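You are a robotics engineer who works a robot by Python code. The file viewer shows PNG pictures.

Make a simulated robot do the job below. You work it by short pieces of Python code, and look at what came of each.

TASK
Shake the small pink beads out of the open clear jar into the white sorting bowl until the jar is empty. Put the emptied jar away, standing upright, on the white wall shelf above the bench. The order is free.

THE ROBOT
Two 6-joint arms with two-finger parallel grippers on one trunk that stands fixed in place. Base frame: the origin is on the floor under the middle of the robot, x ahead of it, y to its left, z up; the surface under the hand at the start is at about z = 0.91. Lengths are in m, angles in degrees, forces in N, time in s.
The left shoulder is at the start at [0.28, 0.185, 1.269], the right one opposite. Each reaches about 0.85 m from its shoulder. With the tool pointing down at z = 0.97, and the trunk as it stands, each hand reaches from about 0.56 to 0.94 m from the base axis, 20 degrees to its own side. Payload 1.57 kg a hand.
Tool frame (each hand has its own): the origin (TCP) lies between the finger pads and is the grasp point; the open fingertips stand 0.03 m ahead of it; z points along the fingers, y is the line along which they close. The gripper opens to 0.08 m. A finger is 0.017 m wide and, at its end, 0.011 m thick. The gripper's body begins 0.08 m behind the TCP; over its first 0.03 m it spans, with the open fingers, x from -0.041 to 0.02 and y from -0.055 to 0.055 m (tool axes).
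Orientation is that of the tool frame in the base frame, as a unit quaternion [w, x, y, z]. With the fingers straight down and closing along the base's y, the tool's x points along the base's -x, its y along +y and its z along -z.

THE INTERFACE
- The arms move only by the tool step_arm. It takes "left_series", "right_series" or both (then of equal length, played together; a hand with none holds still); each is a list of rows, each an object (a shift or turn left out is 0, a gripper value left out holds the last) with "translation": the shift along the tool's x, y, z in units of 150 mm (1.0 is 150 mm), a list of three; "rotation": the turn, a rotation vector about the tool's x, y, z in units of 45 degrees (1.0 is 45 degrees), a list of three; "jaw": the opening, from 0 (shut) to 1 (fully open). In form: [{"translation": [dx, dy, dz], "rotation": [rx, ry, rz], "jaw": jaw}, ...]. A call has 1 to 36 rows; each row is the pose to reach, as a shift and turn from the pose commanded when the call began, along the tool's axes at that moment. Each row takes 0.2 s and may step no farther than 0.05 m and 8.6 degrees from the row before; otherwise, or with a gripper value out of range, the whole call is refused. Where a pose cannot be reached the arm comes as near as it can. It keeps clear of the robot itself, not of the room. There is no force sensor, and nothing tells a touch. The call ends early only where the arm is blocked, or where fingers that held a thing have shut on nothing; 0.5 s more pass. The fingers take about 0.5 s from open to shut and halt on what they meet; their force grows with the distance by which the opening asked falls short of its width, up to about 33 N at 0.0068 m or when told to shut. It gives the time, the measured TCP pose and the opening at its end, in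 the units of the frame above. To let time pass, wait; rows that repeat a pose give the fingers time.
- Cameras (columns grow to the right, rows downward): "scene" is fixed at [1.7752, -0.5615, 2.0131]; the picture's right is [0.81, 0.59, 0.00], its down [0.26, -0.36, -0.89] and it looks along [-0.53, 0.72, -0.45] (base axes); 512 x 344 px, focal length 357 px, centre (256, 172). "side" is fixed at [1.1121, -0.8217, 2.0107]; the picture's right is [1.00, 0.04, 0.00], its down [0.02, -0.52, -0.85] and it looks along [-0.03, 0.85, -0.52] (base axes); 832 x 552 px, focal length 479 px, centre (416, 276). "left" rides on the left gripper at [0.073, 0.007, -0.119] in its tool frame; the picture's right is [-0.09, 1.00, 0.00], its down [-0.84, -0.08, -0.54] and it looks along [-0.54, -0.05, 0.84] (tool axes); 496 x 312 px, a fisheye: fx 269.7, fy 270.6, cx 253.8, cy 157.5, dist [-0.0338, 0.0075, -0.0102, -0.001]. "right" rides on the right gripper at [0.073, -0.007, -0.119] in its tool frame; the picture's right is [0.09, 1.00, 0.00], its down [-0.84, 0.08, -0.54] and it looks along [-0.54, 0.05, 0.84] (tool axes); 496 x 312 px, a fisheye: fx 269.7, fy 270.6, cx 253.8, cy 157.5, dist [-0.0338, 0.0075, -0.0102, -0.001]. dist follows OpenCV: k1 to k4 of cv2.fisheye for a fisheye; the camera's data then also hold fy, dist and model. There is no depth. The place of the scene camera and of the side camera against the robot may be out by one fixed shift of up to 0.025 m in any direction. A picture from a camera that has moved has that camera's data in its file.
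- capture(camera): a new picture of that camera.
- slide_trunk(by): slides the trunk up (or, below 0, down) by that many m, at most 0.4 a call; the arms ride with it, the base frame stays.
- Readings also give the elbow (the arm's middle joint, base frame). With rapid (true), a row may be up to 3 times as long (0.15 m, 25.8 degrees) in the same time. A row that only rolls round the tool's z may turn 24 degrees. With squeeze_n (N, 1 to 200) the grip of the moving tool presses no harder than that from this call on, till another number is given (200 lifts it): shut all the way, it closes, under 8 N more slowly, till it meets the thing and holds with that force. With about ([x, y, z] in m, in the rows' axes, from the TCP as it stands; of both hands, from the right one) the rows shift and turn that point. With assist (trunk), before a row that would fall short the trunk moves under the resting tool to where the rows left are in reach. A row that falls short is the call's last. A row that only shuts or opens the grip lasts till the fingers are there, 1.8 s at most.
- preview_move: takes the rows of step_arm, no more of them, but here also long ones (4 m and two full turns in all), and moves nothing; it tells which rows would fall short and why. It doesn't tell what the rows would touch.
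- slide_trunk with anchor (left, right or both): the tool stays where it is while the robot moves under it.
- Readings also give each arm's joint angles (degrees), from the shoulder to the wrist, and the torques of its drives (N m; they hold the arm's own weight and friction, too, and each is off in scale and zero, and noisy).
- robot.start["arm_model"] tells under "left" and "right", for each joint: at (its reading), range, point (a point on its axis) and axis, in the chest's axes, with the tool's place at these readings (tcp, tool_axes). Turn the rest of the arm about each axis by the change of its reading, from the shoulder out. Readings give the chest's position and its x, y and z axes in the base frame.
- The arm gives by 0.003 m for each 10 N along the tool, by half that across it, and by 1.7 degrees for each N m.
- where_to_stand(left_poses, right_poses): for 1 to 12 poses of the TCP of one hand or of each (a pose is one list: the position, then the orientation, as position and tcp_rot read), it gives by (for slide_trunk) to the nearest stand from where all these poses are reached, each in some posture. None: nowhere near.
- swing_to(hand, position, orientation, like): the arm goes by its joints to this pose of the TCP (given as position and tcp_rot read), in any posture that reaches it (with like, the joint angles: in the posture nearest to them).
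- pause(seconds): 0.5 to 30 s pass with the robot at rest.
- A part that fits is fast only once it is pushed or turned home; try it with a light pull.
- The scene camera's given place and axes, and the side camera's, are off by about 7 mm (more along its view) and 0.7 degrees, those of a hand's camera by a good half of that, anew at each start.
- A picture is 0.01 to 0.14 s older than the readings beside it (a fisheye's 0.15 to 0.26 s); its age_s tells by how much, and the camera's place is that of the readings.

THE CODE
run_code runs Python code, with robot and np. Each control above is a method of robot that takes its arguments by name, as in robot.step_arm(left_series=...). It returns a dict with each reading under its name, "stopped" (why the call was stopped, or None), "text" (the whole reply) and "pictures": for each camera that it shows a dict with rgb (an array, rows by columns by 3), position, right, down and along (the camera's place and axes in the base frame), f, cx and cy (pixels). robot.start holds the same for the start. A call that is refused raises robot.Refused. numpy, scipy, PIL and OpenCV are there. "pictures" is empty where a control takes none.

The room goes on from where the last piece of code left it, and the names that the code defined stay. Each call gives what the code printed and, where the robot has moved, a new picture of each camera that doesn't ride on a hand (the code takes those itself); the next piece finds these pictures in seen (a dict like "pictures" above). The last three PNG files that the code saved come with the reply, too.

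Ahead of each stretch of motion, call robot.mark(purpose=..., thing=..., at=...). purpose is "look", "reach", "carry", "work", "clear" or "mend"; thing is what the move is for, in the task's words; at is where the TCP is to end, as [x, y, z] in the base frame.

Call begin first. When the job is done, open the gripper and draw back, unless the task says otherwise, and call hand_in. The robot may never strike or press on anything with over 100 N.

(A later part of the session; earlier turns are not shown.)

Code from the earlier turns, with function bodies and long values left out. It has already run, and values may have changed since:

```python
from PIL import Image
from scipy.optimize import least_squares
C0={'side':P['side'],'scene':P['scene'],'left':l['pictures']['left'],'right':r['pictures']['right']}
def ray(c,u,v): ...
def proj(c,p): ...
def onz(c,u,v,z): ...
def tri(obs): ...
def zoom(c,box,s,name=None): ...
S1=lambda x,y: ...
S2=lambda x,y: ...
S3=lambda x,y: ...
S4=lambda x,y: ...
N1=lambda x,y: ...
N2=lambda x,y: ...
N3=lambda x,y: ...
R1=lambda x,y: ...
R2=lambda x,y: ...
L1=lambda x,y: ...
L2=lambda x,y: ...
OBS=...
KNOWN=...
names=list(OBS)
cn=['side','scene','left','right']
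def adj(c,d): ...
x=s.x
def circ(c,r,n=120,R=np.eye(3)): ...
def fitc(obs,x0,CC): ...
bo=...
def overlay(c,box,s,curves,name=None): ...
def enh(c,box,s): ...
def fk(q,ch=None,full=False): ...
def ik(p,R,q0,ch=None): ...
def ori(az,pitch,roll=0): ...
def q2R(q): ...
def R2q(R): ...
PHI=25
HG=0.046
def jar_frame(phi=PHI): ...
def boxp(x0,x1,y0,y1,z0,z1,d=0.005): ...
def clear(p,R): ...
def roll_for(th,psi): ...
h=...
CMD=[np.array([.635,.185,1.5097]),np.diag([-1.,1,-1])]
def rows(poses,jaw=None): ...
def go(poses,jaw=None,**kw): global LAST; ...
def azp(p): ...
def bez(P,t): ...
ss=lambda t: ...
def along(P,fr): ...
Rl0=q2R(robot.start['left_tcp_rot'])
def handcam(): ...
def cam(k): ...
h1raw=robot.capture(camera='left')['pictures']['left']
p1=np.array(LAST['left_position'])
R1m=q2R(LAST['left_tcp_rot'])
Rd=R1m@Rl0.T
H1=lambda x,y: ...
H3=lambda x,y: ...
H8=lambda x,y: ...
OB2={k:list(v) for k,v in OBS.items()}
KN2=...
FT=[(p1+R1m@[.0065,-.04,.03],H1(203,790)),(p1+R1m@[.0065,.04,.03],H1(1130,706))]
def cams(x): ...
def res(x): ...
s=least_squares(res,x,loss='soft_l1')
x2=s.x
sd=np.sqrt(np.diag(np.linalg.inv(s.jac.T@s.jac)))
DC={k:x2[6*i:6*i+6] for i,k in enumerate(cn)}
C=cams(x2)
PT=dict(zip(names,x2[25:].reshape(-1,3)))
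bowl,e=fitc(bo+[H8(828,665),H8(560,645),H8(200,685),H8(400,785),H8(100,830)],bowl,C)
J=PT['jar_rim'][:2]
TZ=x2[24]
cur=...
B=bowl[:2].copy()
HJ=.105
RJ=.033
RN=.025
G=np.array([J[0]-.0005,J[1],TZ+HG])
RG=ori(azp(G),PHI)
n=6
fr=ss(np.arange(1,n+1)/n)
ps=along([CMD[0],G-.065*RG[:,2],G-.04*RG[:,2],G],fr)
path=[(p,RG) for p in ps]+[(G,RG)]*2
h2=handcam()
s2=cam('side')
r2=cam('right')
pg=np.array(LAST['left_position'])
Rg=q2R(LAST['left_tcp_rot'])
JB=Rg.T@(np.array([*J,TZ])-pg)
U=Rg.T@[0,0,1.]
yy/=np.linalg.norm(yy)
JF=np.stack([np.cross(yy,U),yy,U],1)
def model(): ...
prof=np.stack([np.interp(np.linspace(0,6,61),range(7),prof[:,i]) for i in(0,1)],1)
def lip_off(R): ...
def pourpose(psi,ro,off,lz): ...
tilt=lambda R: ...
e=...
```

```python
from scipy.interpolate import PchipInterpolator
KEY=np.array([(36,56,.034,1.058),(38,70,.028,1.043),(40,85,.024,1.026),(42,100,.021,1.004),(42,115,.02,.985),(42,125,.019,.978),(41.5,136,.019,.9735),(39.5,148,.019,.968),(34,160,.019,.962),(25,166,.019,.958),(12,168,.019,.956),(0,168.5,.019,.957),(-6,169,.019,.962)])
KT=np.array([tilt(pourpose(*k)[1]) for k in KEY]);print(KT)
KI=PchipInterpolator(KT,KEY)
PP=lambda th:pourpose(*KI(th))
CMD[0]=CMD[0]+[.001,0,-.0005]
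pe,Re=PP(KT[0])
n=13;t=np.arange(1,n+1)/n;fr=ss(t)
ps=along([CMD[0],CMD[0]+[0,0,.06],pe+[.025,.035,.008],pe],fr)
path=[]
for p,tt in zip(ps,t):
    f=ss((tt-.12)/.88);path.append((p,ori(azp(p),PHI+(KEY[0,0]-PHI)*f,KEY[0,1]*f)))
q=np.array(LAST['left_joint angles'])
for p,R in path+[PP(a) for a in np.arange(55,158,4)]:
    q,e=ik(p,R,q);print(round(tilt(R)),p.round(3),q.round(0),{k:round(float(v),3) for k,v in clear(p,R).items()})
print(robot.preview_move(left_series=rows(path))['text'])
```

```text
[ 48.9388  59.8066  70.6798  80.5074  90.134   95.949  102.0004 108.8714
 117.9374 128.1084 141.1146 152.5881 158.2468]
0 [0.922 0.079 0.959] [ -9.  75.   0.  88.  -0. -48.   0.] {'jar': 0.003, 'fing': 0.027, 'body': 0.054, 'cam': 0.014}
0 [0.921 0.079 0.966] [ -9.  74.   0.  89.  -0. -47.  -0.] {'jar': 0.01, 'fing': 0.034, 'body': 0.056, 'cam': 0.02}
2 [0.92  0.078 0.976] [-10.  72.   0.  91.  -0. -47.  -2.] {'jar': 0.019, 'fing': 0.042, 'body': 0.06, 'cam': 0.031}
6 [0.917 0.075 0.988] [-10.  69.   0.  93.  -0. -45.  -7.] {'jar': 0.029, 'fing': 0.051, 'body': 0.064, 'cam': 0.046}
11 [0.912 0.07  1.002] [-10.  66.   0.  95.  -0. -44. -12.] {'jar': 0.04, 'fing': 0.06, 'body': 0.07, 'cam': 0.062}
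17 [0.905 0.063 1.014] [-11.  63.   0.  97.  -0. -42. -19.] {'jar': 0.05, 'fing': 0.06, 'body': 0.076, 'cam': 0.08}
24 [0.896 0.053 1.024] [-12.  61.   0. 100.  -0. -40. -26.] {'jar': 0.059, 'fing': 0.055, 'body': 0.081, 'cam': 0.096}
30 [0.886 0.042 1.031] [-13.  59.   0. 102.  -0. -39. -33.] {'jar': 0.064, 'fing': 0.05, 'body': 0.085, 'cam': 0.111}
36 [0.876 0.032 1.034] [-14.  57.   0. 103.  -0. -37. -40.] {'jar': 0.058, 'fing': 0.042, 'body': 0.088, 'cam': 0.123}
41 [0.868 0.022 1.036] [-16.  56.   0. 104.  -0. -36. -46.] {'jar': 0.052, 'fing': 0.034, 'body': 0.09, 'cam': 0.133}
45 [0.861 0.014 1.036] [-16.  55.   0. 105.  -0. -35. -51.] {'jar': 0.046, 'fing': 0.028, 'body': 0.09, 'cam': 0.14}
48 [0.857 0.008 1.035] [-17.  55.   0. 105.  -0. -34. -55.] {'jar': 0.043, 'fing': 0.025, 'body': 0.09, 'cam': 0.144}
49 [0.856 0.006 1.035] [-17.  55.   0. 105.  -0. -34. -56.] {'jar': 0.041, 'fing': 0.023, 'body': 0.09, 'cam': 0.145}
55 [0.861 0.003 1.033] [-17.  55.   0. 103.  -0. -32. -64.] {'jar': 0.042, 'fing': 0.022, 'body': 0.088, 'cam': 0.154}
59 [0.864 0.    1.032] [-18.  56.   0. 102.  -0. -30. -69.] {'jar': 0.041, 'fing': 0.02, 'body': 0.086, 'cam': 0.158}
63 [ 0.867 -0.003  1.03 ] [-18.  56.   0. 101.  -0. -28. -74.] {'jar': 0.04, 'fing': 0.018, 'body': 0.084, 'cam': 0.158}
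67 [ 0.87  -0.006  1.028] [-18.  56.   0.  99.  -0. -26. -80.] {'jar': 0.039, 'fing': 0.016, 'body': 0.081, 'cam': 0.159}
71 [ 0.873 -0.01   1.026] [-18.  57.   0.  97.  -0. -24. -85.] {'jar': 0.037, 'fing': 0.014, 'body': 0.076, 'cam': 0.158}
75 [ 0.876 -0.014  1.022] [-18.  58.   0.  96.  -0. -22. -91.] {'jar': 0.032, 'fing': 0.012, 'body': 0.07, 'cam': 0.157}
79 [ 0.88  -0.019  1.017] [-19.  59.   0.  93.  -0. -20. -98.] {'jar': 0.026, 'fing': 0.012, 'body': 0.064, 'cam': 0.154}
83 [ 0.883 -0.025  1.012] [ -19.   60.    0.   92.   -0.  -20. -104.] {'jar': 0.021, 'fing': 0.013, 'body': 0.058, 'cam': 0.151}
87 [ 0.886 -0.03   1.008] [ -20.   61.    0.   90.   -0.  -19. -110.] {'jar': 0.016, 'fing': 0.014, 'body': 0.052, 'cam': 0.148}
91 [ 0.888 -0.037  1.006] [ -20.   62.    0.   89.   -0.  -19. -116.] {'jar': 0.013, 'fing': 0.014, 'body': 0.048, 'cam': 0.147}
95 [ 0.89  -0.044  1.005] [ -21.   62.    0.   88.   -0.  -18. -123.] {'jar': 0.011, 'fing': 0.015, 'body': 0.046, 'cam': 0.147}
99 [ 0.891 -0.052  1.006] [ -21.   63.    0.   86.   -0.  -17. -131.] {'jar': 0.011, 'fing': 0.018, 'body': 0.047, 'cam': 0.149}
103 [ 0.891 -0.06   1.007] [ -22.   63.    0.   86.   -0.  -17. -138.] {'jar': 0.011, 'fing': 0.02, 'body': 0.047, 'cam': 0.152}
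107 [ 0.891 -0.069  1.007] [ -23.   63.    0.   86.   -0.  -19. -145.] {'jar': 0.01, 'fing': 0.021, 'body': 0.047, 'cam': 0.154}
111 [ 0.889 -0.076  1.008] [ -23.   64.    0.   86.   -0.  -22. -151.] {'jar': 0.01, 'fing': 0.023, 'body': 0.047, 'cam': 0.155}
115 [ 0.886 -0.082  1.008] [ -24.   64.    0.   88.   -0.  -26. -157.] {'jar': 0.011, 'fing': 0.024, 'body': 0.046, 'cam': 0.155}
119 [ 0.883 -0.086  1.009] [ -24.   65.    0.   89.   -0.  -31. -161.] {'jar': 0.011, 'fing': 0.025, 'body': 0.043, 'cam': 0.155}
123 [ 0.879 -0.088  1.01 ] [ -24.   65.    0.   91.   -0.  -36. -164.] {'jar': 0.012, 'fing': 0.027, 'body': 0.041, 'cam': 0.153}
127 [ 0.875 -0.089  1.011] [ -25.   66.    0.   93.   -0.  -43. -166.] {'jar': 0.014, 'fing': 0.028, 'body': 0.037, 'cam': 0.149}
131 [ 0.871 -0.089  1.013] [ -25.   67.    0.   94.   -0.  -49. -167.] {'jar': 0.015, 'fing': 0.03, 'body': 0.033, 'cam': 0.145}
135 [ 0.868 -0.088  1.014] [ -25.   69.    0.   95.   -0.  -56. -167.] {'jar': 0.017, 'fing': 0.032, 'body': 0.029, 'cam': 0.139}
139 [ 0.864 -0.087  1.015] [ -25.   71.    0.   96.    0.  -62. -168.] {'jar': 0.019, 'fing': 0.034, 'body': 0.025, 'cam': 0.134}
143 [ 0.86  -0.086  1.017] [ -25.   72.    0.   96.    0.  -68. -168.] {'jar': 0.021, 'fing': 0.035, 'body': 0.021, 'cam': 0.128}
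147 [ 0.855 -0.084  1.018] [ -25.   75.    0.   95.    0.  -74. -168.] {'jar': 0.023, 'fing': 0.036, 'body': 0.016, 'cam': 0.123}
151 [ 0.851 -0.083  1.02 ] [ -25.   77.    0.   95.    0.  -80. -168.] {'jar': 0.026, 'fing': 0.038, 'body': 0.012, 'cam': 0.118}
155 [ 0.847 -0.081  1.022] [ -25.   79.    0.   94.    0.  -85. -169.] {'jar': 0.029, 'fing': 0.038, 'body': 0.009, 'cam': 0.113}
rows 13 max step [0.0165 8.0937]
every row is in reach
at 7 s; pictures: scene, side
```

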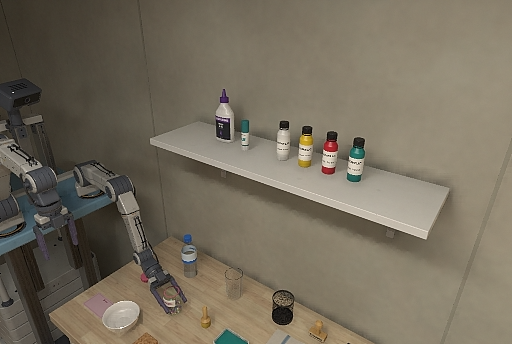

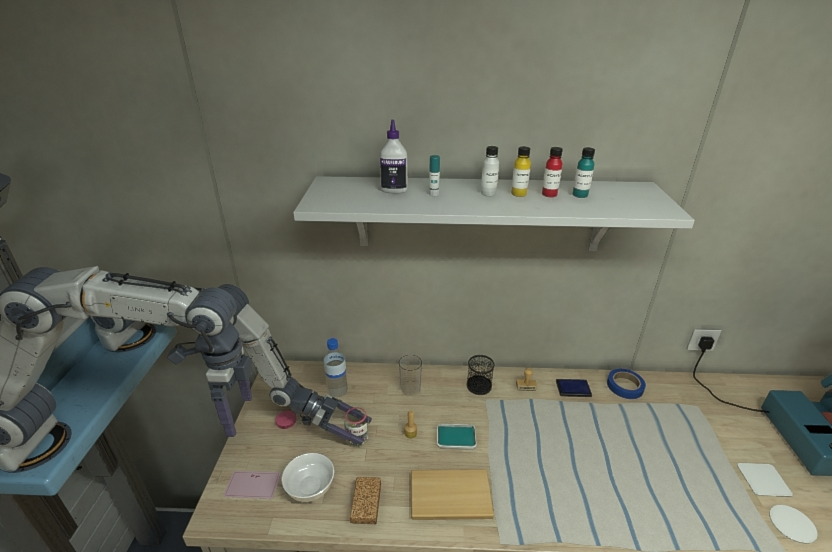

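```python
robot.mark(purpose='carry',thing='open clear jar to the white sorting bowl',at=pe.tolist())
go(path)
def look(ov=True):
    global h,sc,rc,nc
    h=handcam();sc=cam('side');rc=cam('right');nc=cam('scene')
    p=np.array(LAST['left_position']);R=q2R(LAST['left_tcp_rot']);print('tilt',tilt(R),'lip',p+lip_off(R) if tilt(R)>3 else None)
    cur=[(circ(p+R@(JB+HJ*U),.025,60,R@JF),'cyan'),(circ(p+R@(JB+.091*U),.0285,60,R@JF),'blue'),(circ(p+R@JB,.03,60,R@JF),'red')] if ov else []
    overlay(h,(0,0,496,312),3,cur,'a.png')
    overlay(rc,(230,20,400,170),7,cur,'b.png')
    Image.fromarray(np.hstack([np.array(overlay(sc,(265,420,375,520),7,cur)),np.array(overlay(nc,(90,274,167,344),10,cur))])).save('c.png')
look()
```

```text
rows 13 max step [0.0165 8.0937]
stopped: None
t 10.0 pos [0.8545 0.0061 1.034 ] err [-0.0015 -0.0002 -0.0006] [ 0.2744 -0.1072 -0.135 ] w 0.0662
q [-17.2, 54.7, 0.0, 105.7, -0.4, -34.2, -55.6] tau [0.36, -17.79, -0.15, -4.25, -0.14, -0.99, 0.02] chest [0.28, -0.0, 1.2691]
tilt 48.67696860393947 lip [ 0.8319 -0.0491  1.0577]
at 10 s; pictures: scene, side, a.png, b.png, c.png
```

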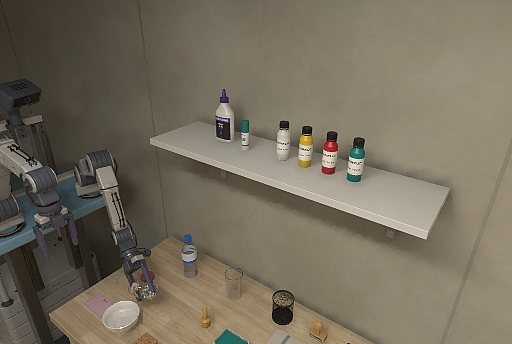

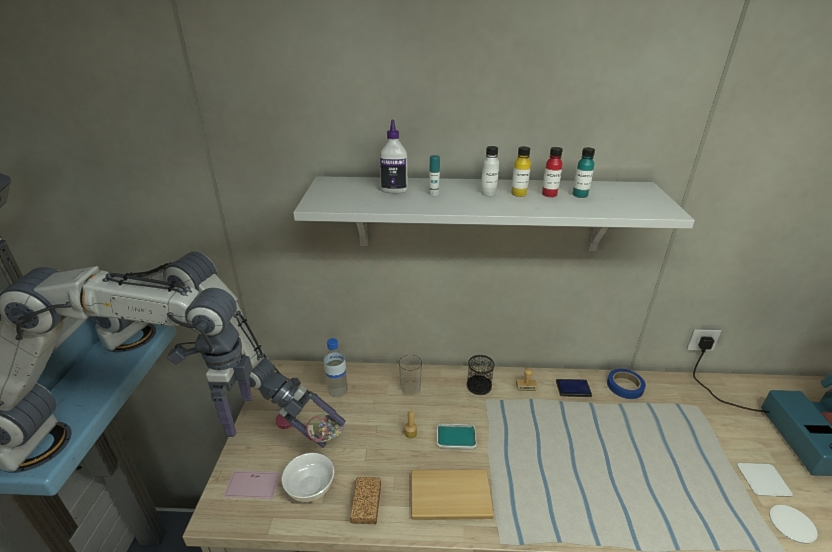

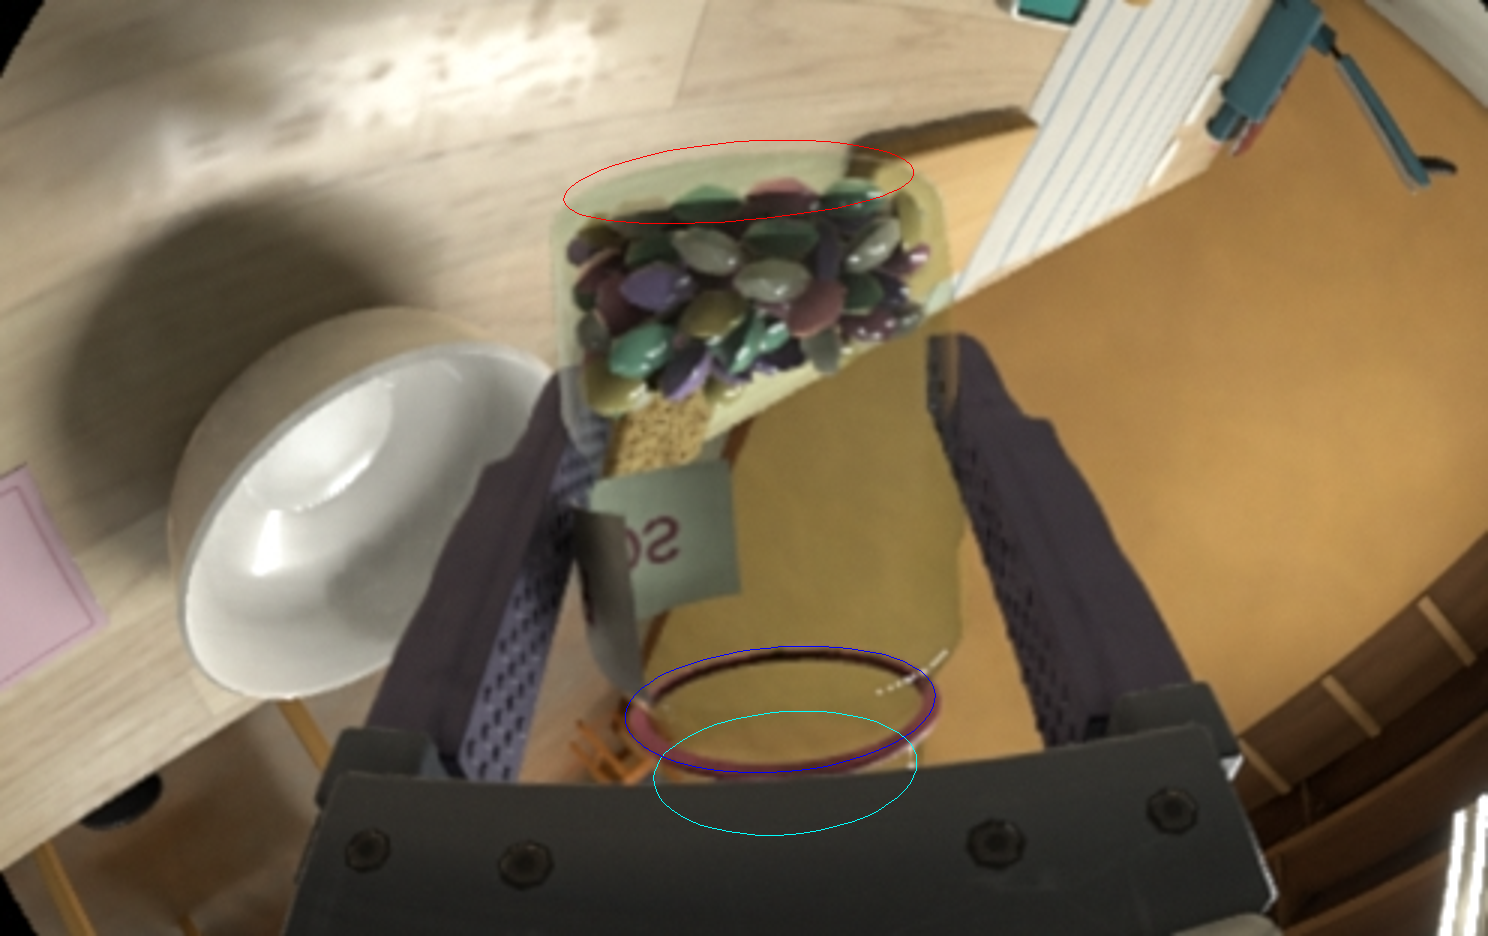

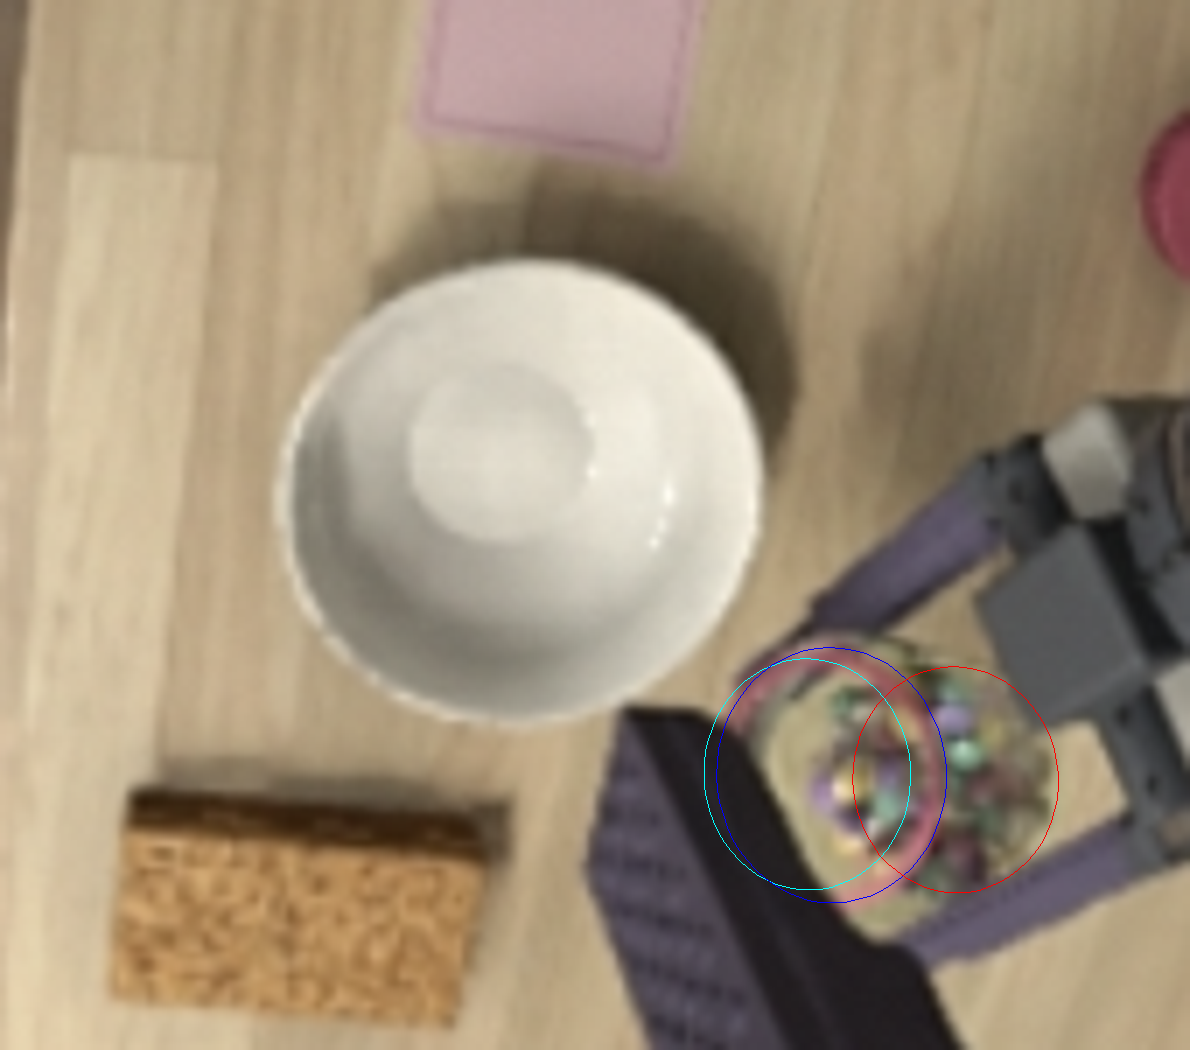

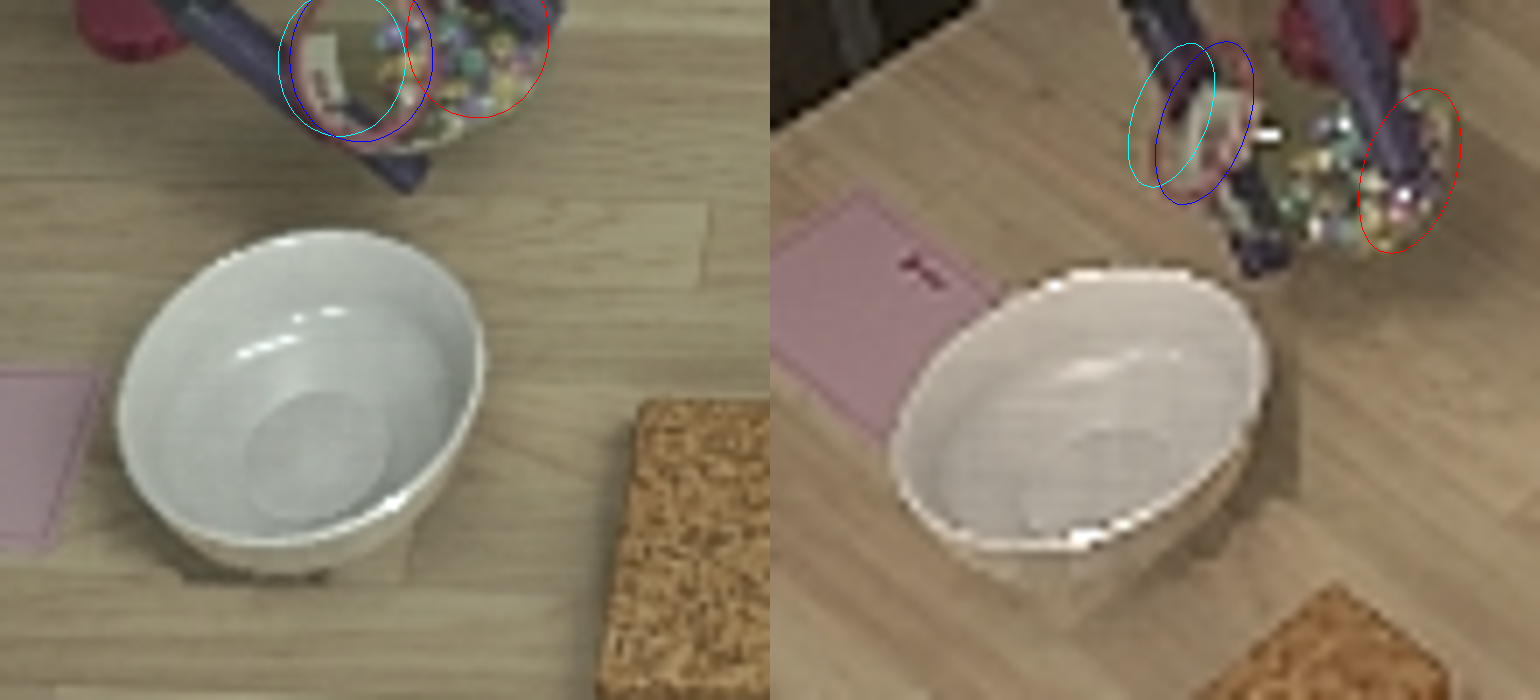

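```python
CMD[0]=CMD[0]+[-.0007,0,-.0003]
ths=np.r_[51,55,60,65,70,75,79.5,83.5,87,90,92.5,np.arange(95,110.1,1.5)]
path=[PP(a) for a in ths]
robot.mark(purpose='work',thing='shake the beads out of the jar into the white sorting bowl',at=path[-1][0].tolist())
go(path);look(False)
```

```text
rows 22 max step [0.0088 7.7923]
stopped: None
t 15.0 pos [ 0.8906 -0.0737  1.0069] err [ 0.0011  0.0004 -0.0006] [ 0.1126 -0.0669  0.0419] w 0.0663
q [-23.0, 63.5, 0.0, 86.1, -0.3, -20.6, -149.5] tau [-0.17, -18.9, -0.1, -5.0, -0.12, -1.15, -0.07] chest [0.28, -0.0, 1.2691]
tilt 109.88162712972048 lip [ 0.8412 -0.0785  0.9666]
at 15 s; pictures: scene, side, a.png, b.png, c.png
```

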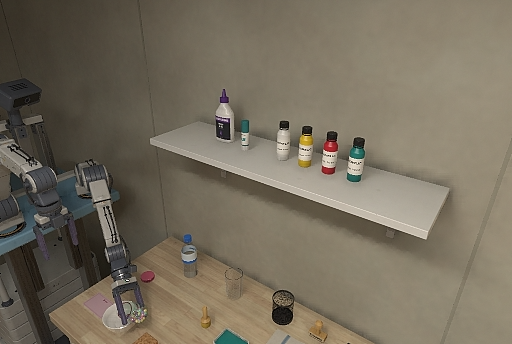

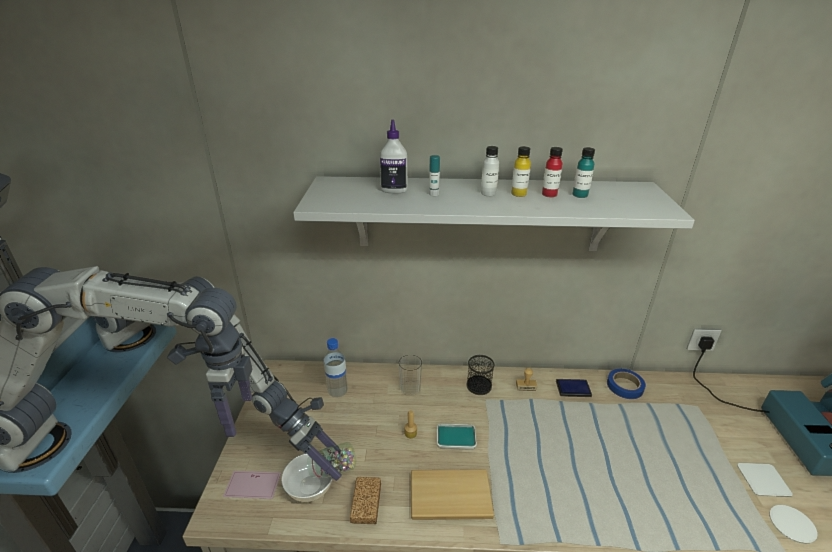

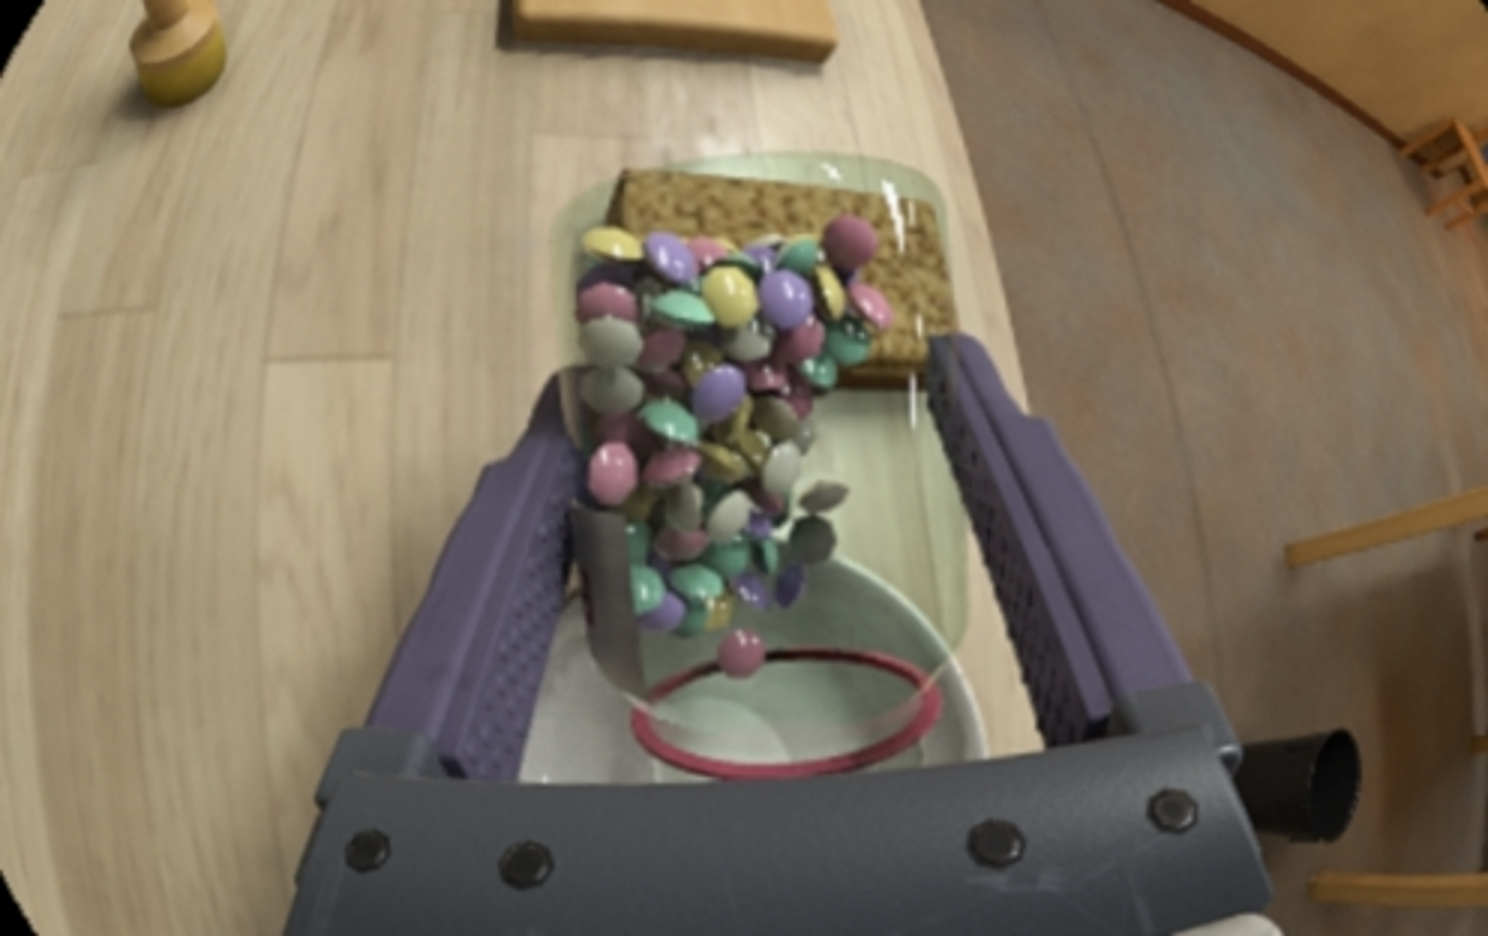

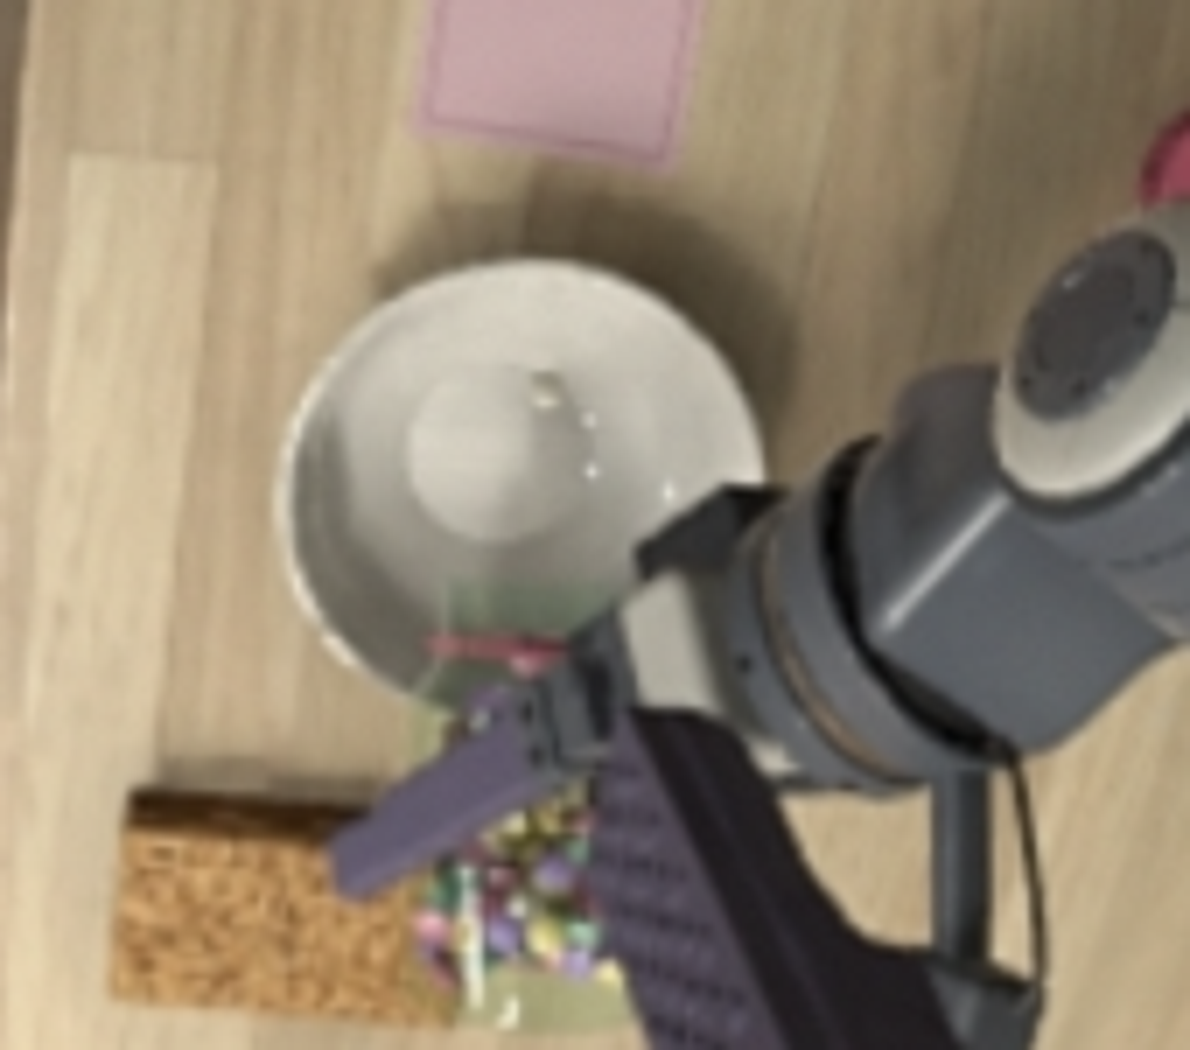

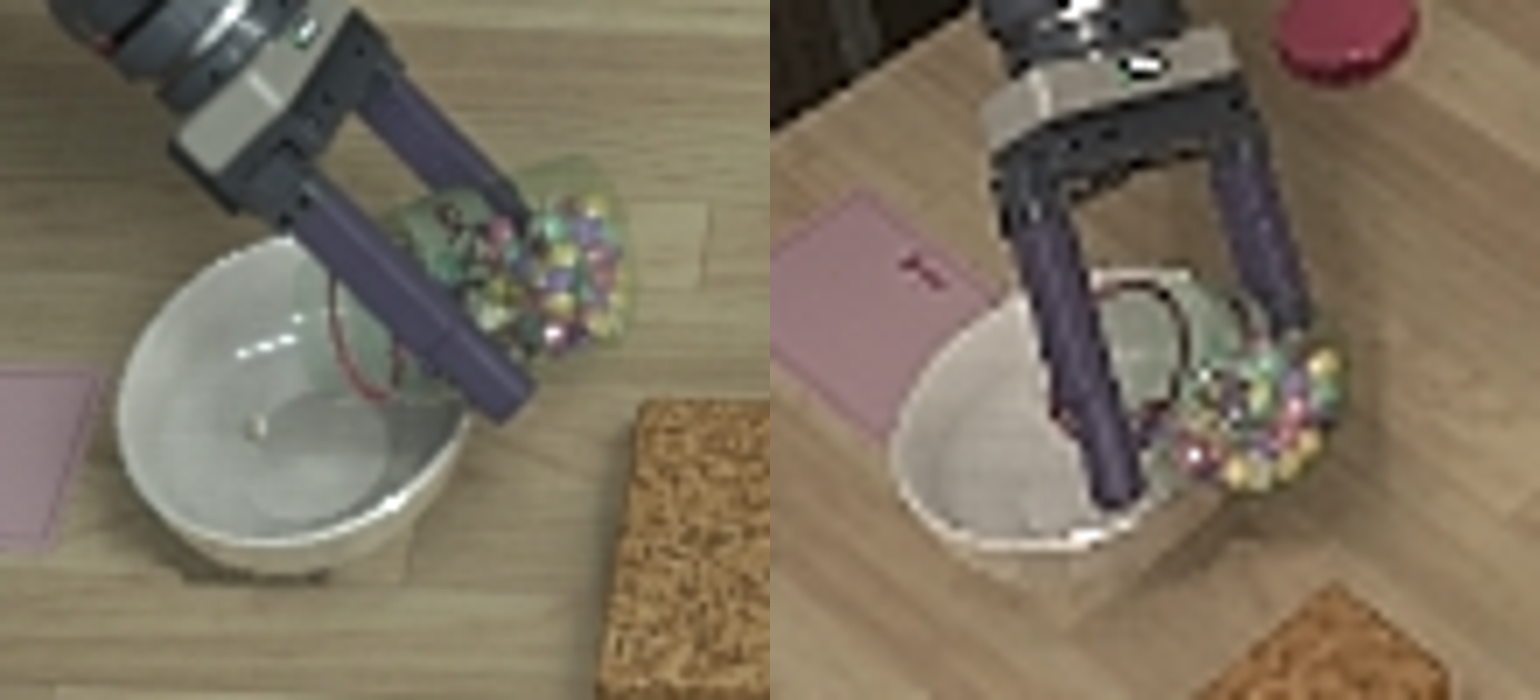

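```python
ths=np.linspace(111,140,26)
path=[]
for i,a in enumerate(ths):
    p,R=PP(a);sh=0 if i==len(ths)-1 else (-.005 if i%2==0 else .003)
    path.append((p+sh*(R@U),R))
print(min(min(clear(p,R).values()) for p,R in path))
robot.mark(purpose='work',thing='shake the beads out of the jar into the white sorting bowl',at=path[-1][0].tolist())
go(path);look(False)
```

```text
0.010196621607467782
rows 26 max step [0.009  1.9657]
stopped: None
t 21.1 pos [ 0.8631 -0.0867  1.0171] err [0.0005 0.     0.0013] [ 0.2171 -0.0234 -0.1597] w 0.0662
q [-25.0, 70.8, 0.0, 95.8, 0.0, -63.4, -167.8] tau [-0.18, -17.54, -0.18, -3.13, -0.04, -1.26, -0.04] chest [0.2799, -0.0, 1.2691]
tilt 139.90266419773351 lip [ 0.8405 -0.0836  0.9574]
at 21 s; pictures: scene, side, a.png, b.png, c.png
```

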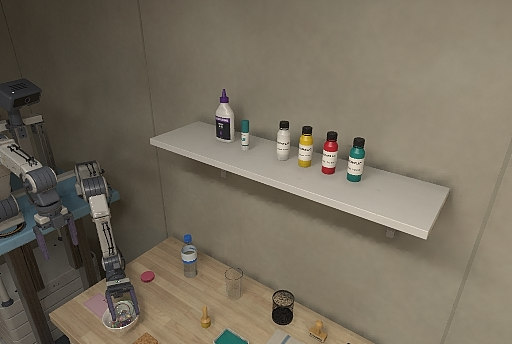

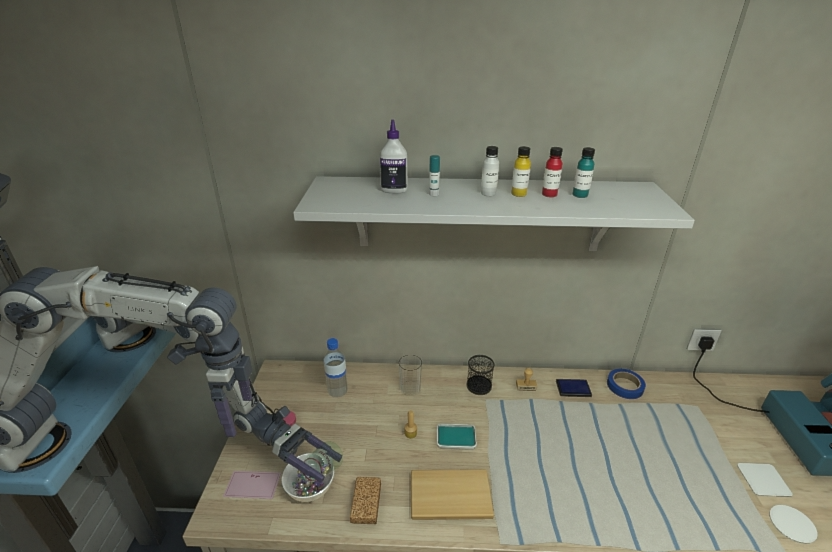

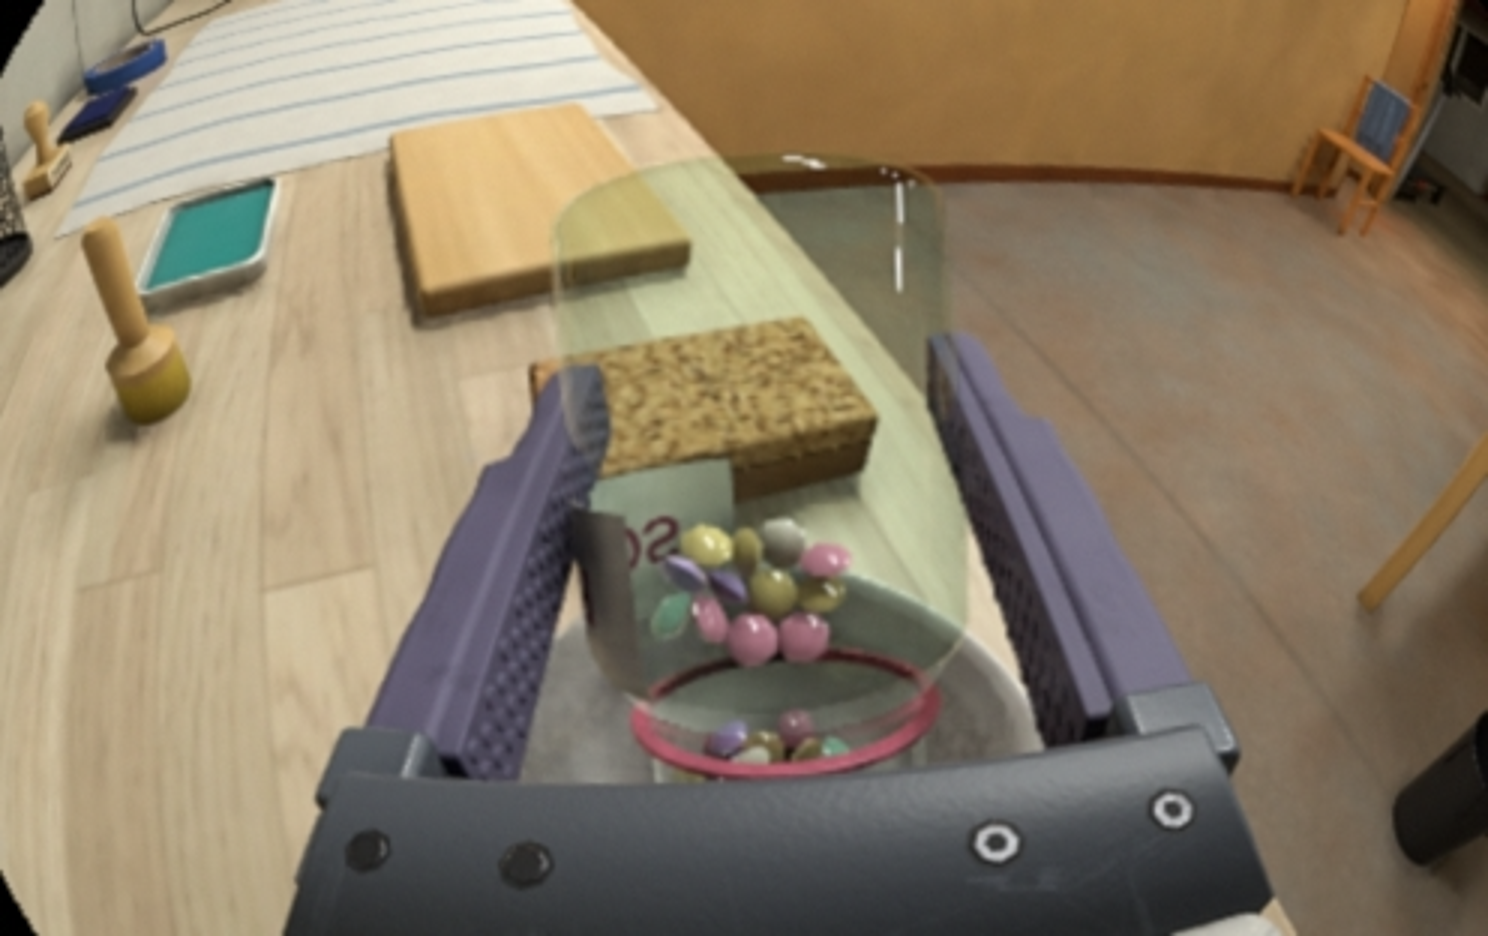

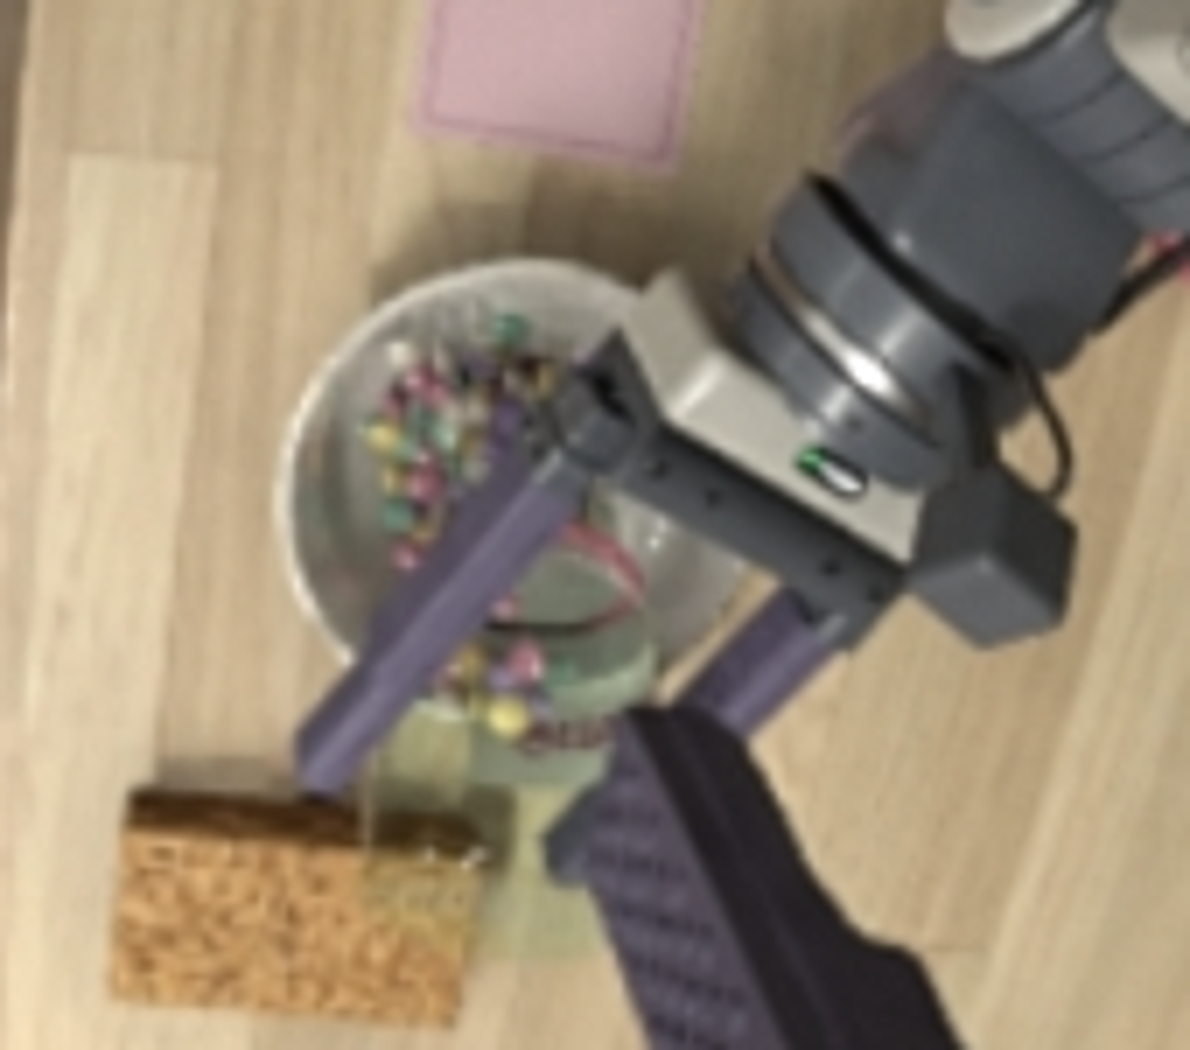

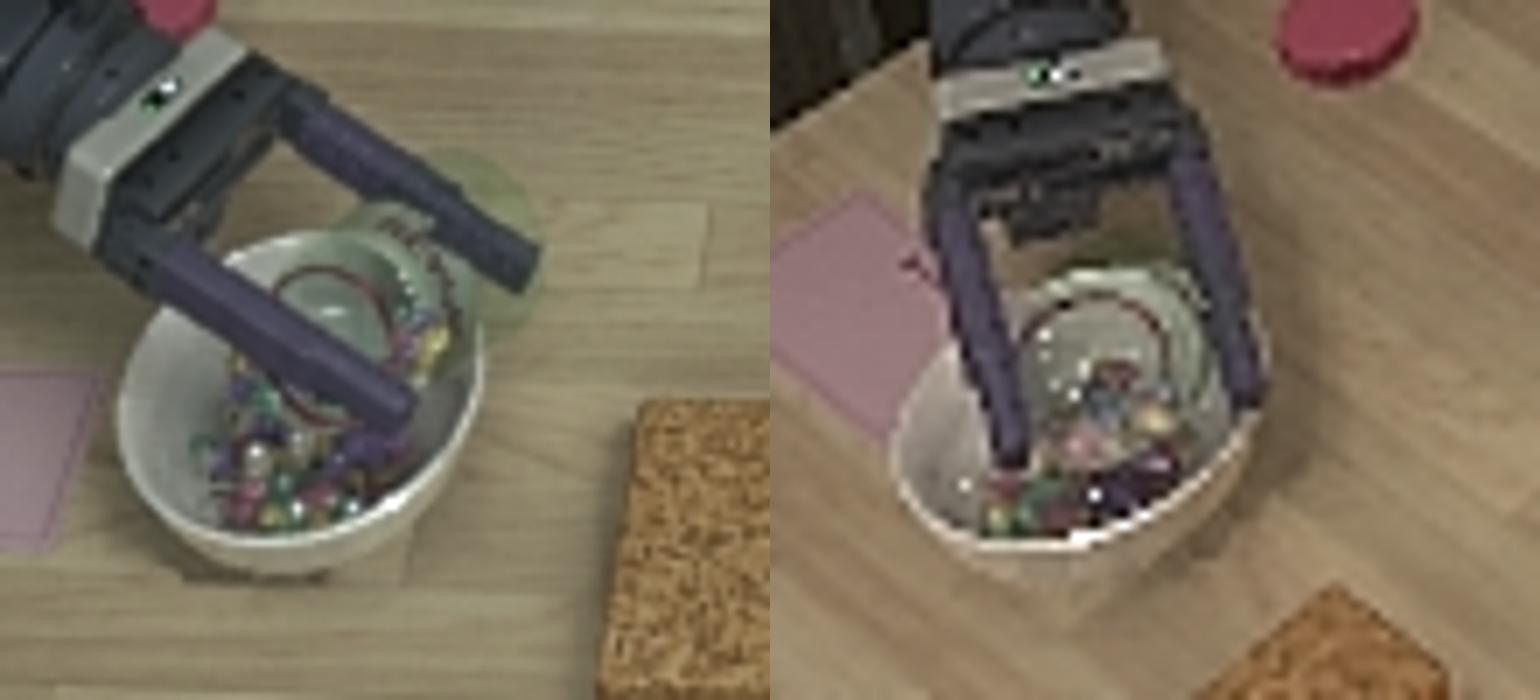

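```python
ths=np.r_[np.linspace(142,158,10),158,158,158,158,158]
path=[]
for i,a in enumerate(ths):
    p,R=PP(a);u=R@U;hd=np.r_[u[:2]/np.linalg.norm(u[:2]),0]
    sh=0 if i==len(ths)-1 else (.008 if i%2==0 else -.005)
    path.append((p+sh*hd+[0,0,.004*ss((a-142)/12)],R))
print(min(min(clear(p,R).values()) for p,R in path),'wrist z',(path[-1][0]-.225*path[-1][1][:,2]))
robot.mark(purpose='work',thing='shake the last beads out of the jar into the white sorting bowl',at=path[-1][0].tolist())
go(path);look(False)
```

```text
0.012239504285229042 wrist z [0.6409 0.0149 1.0071]
rows 15 max step [0.0151 2.0543]
stopped: None
t 24.9 pos [ 0.8438 -0.0801  1.0303] err [0.0004 0.0004 0.0007] [ 0.0049 -0.2007  0.1076] w 0.0662
q [-25.2, 79.6, 0.0, 93.7, 0.0, -89.0, -168.9] tau [-0.37, -18.15, -0.06, -2.56, 0.06, -1.24, -0.05] chest [0.28, -0.0001, 1.2691]
tilt 157.87382127593128 lip [ 0.8406 -0.0798  0.9664]
at 25 s; pictures: scene, side, a.png, b.png, c.png
```

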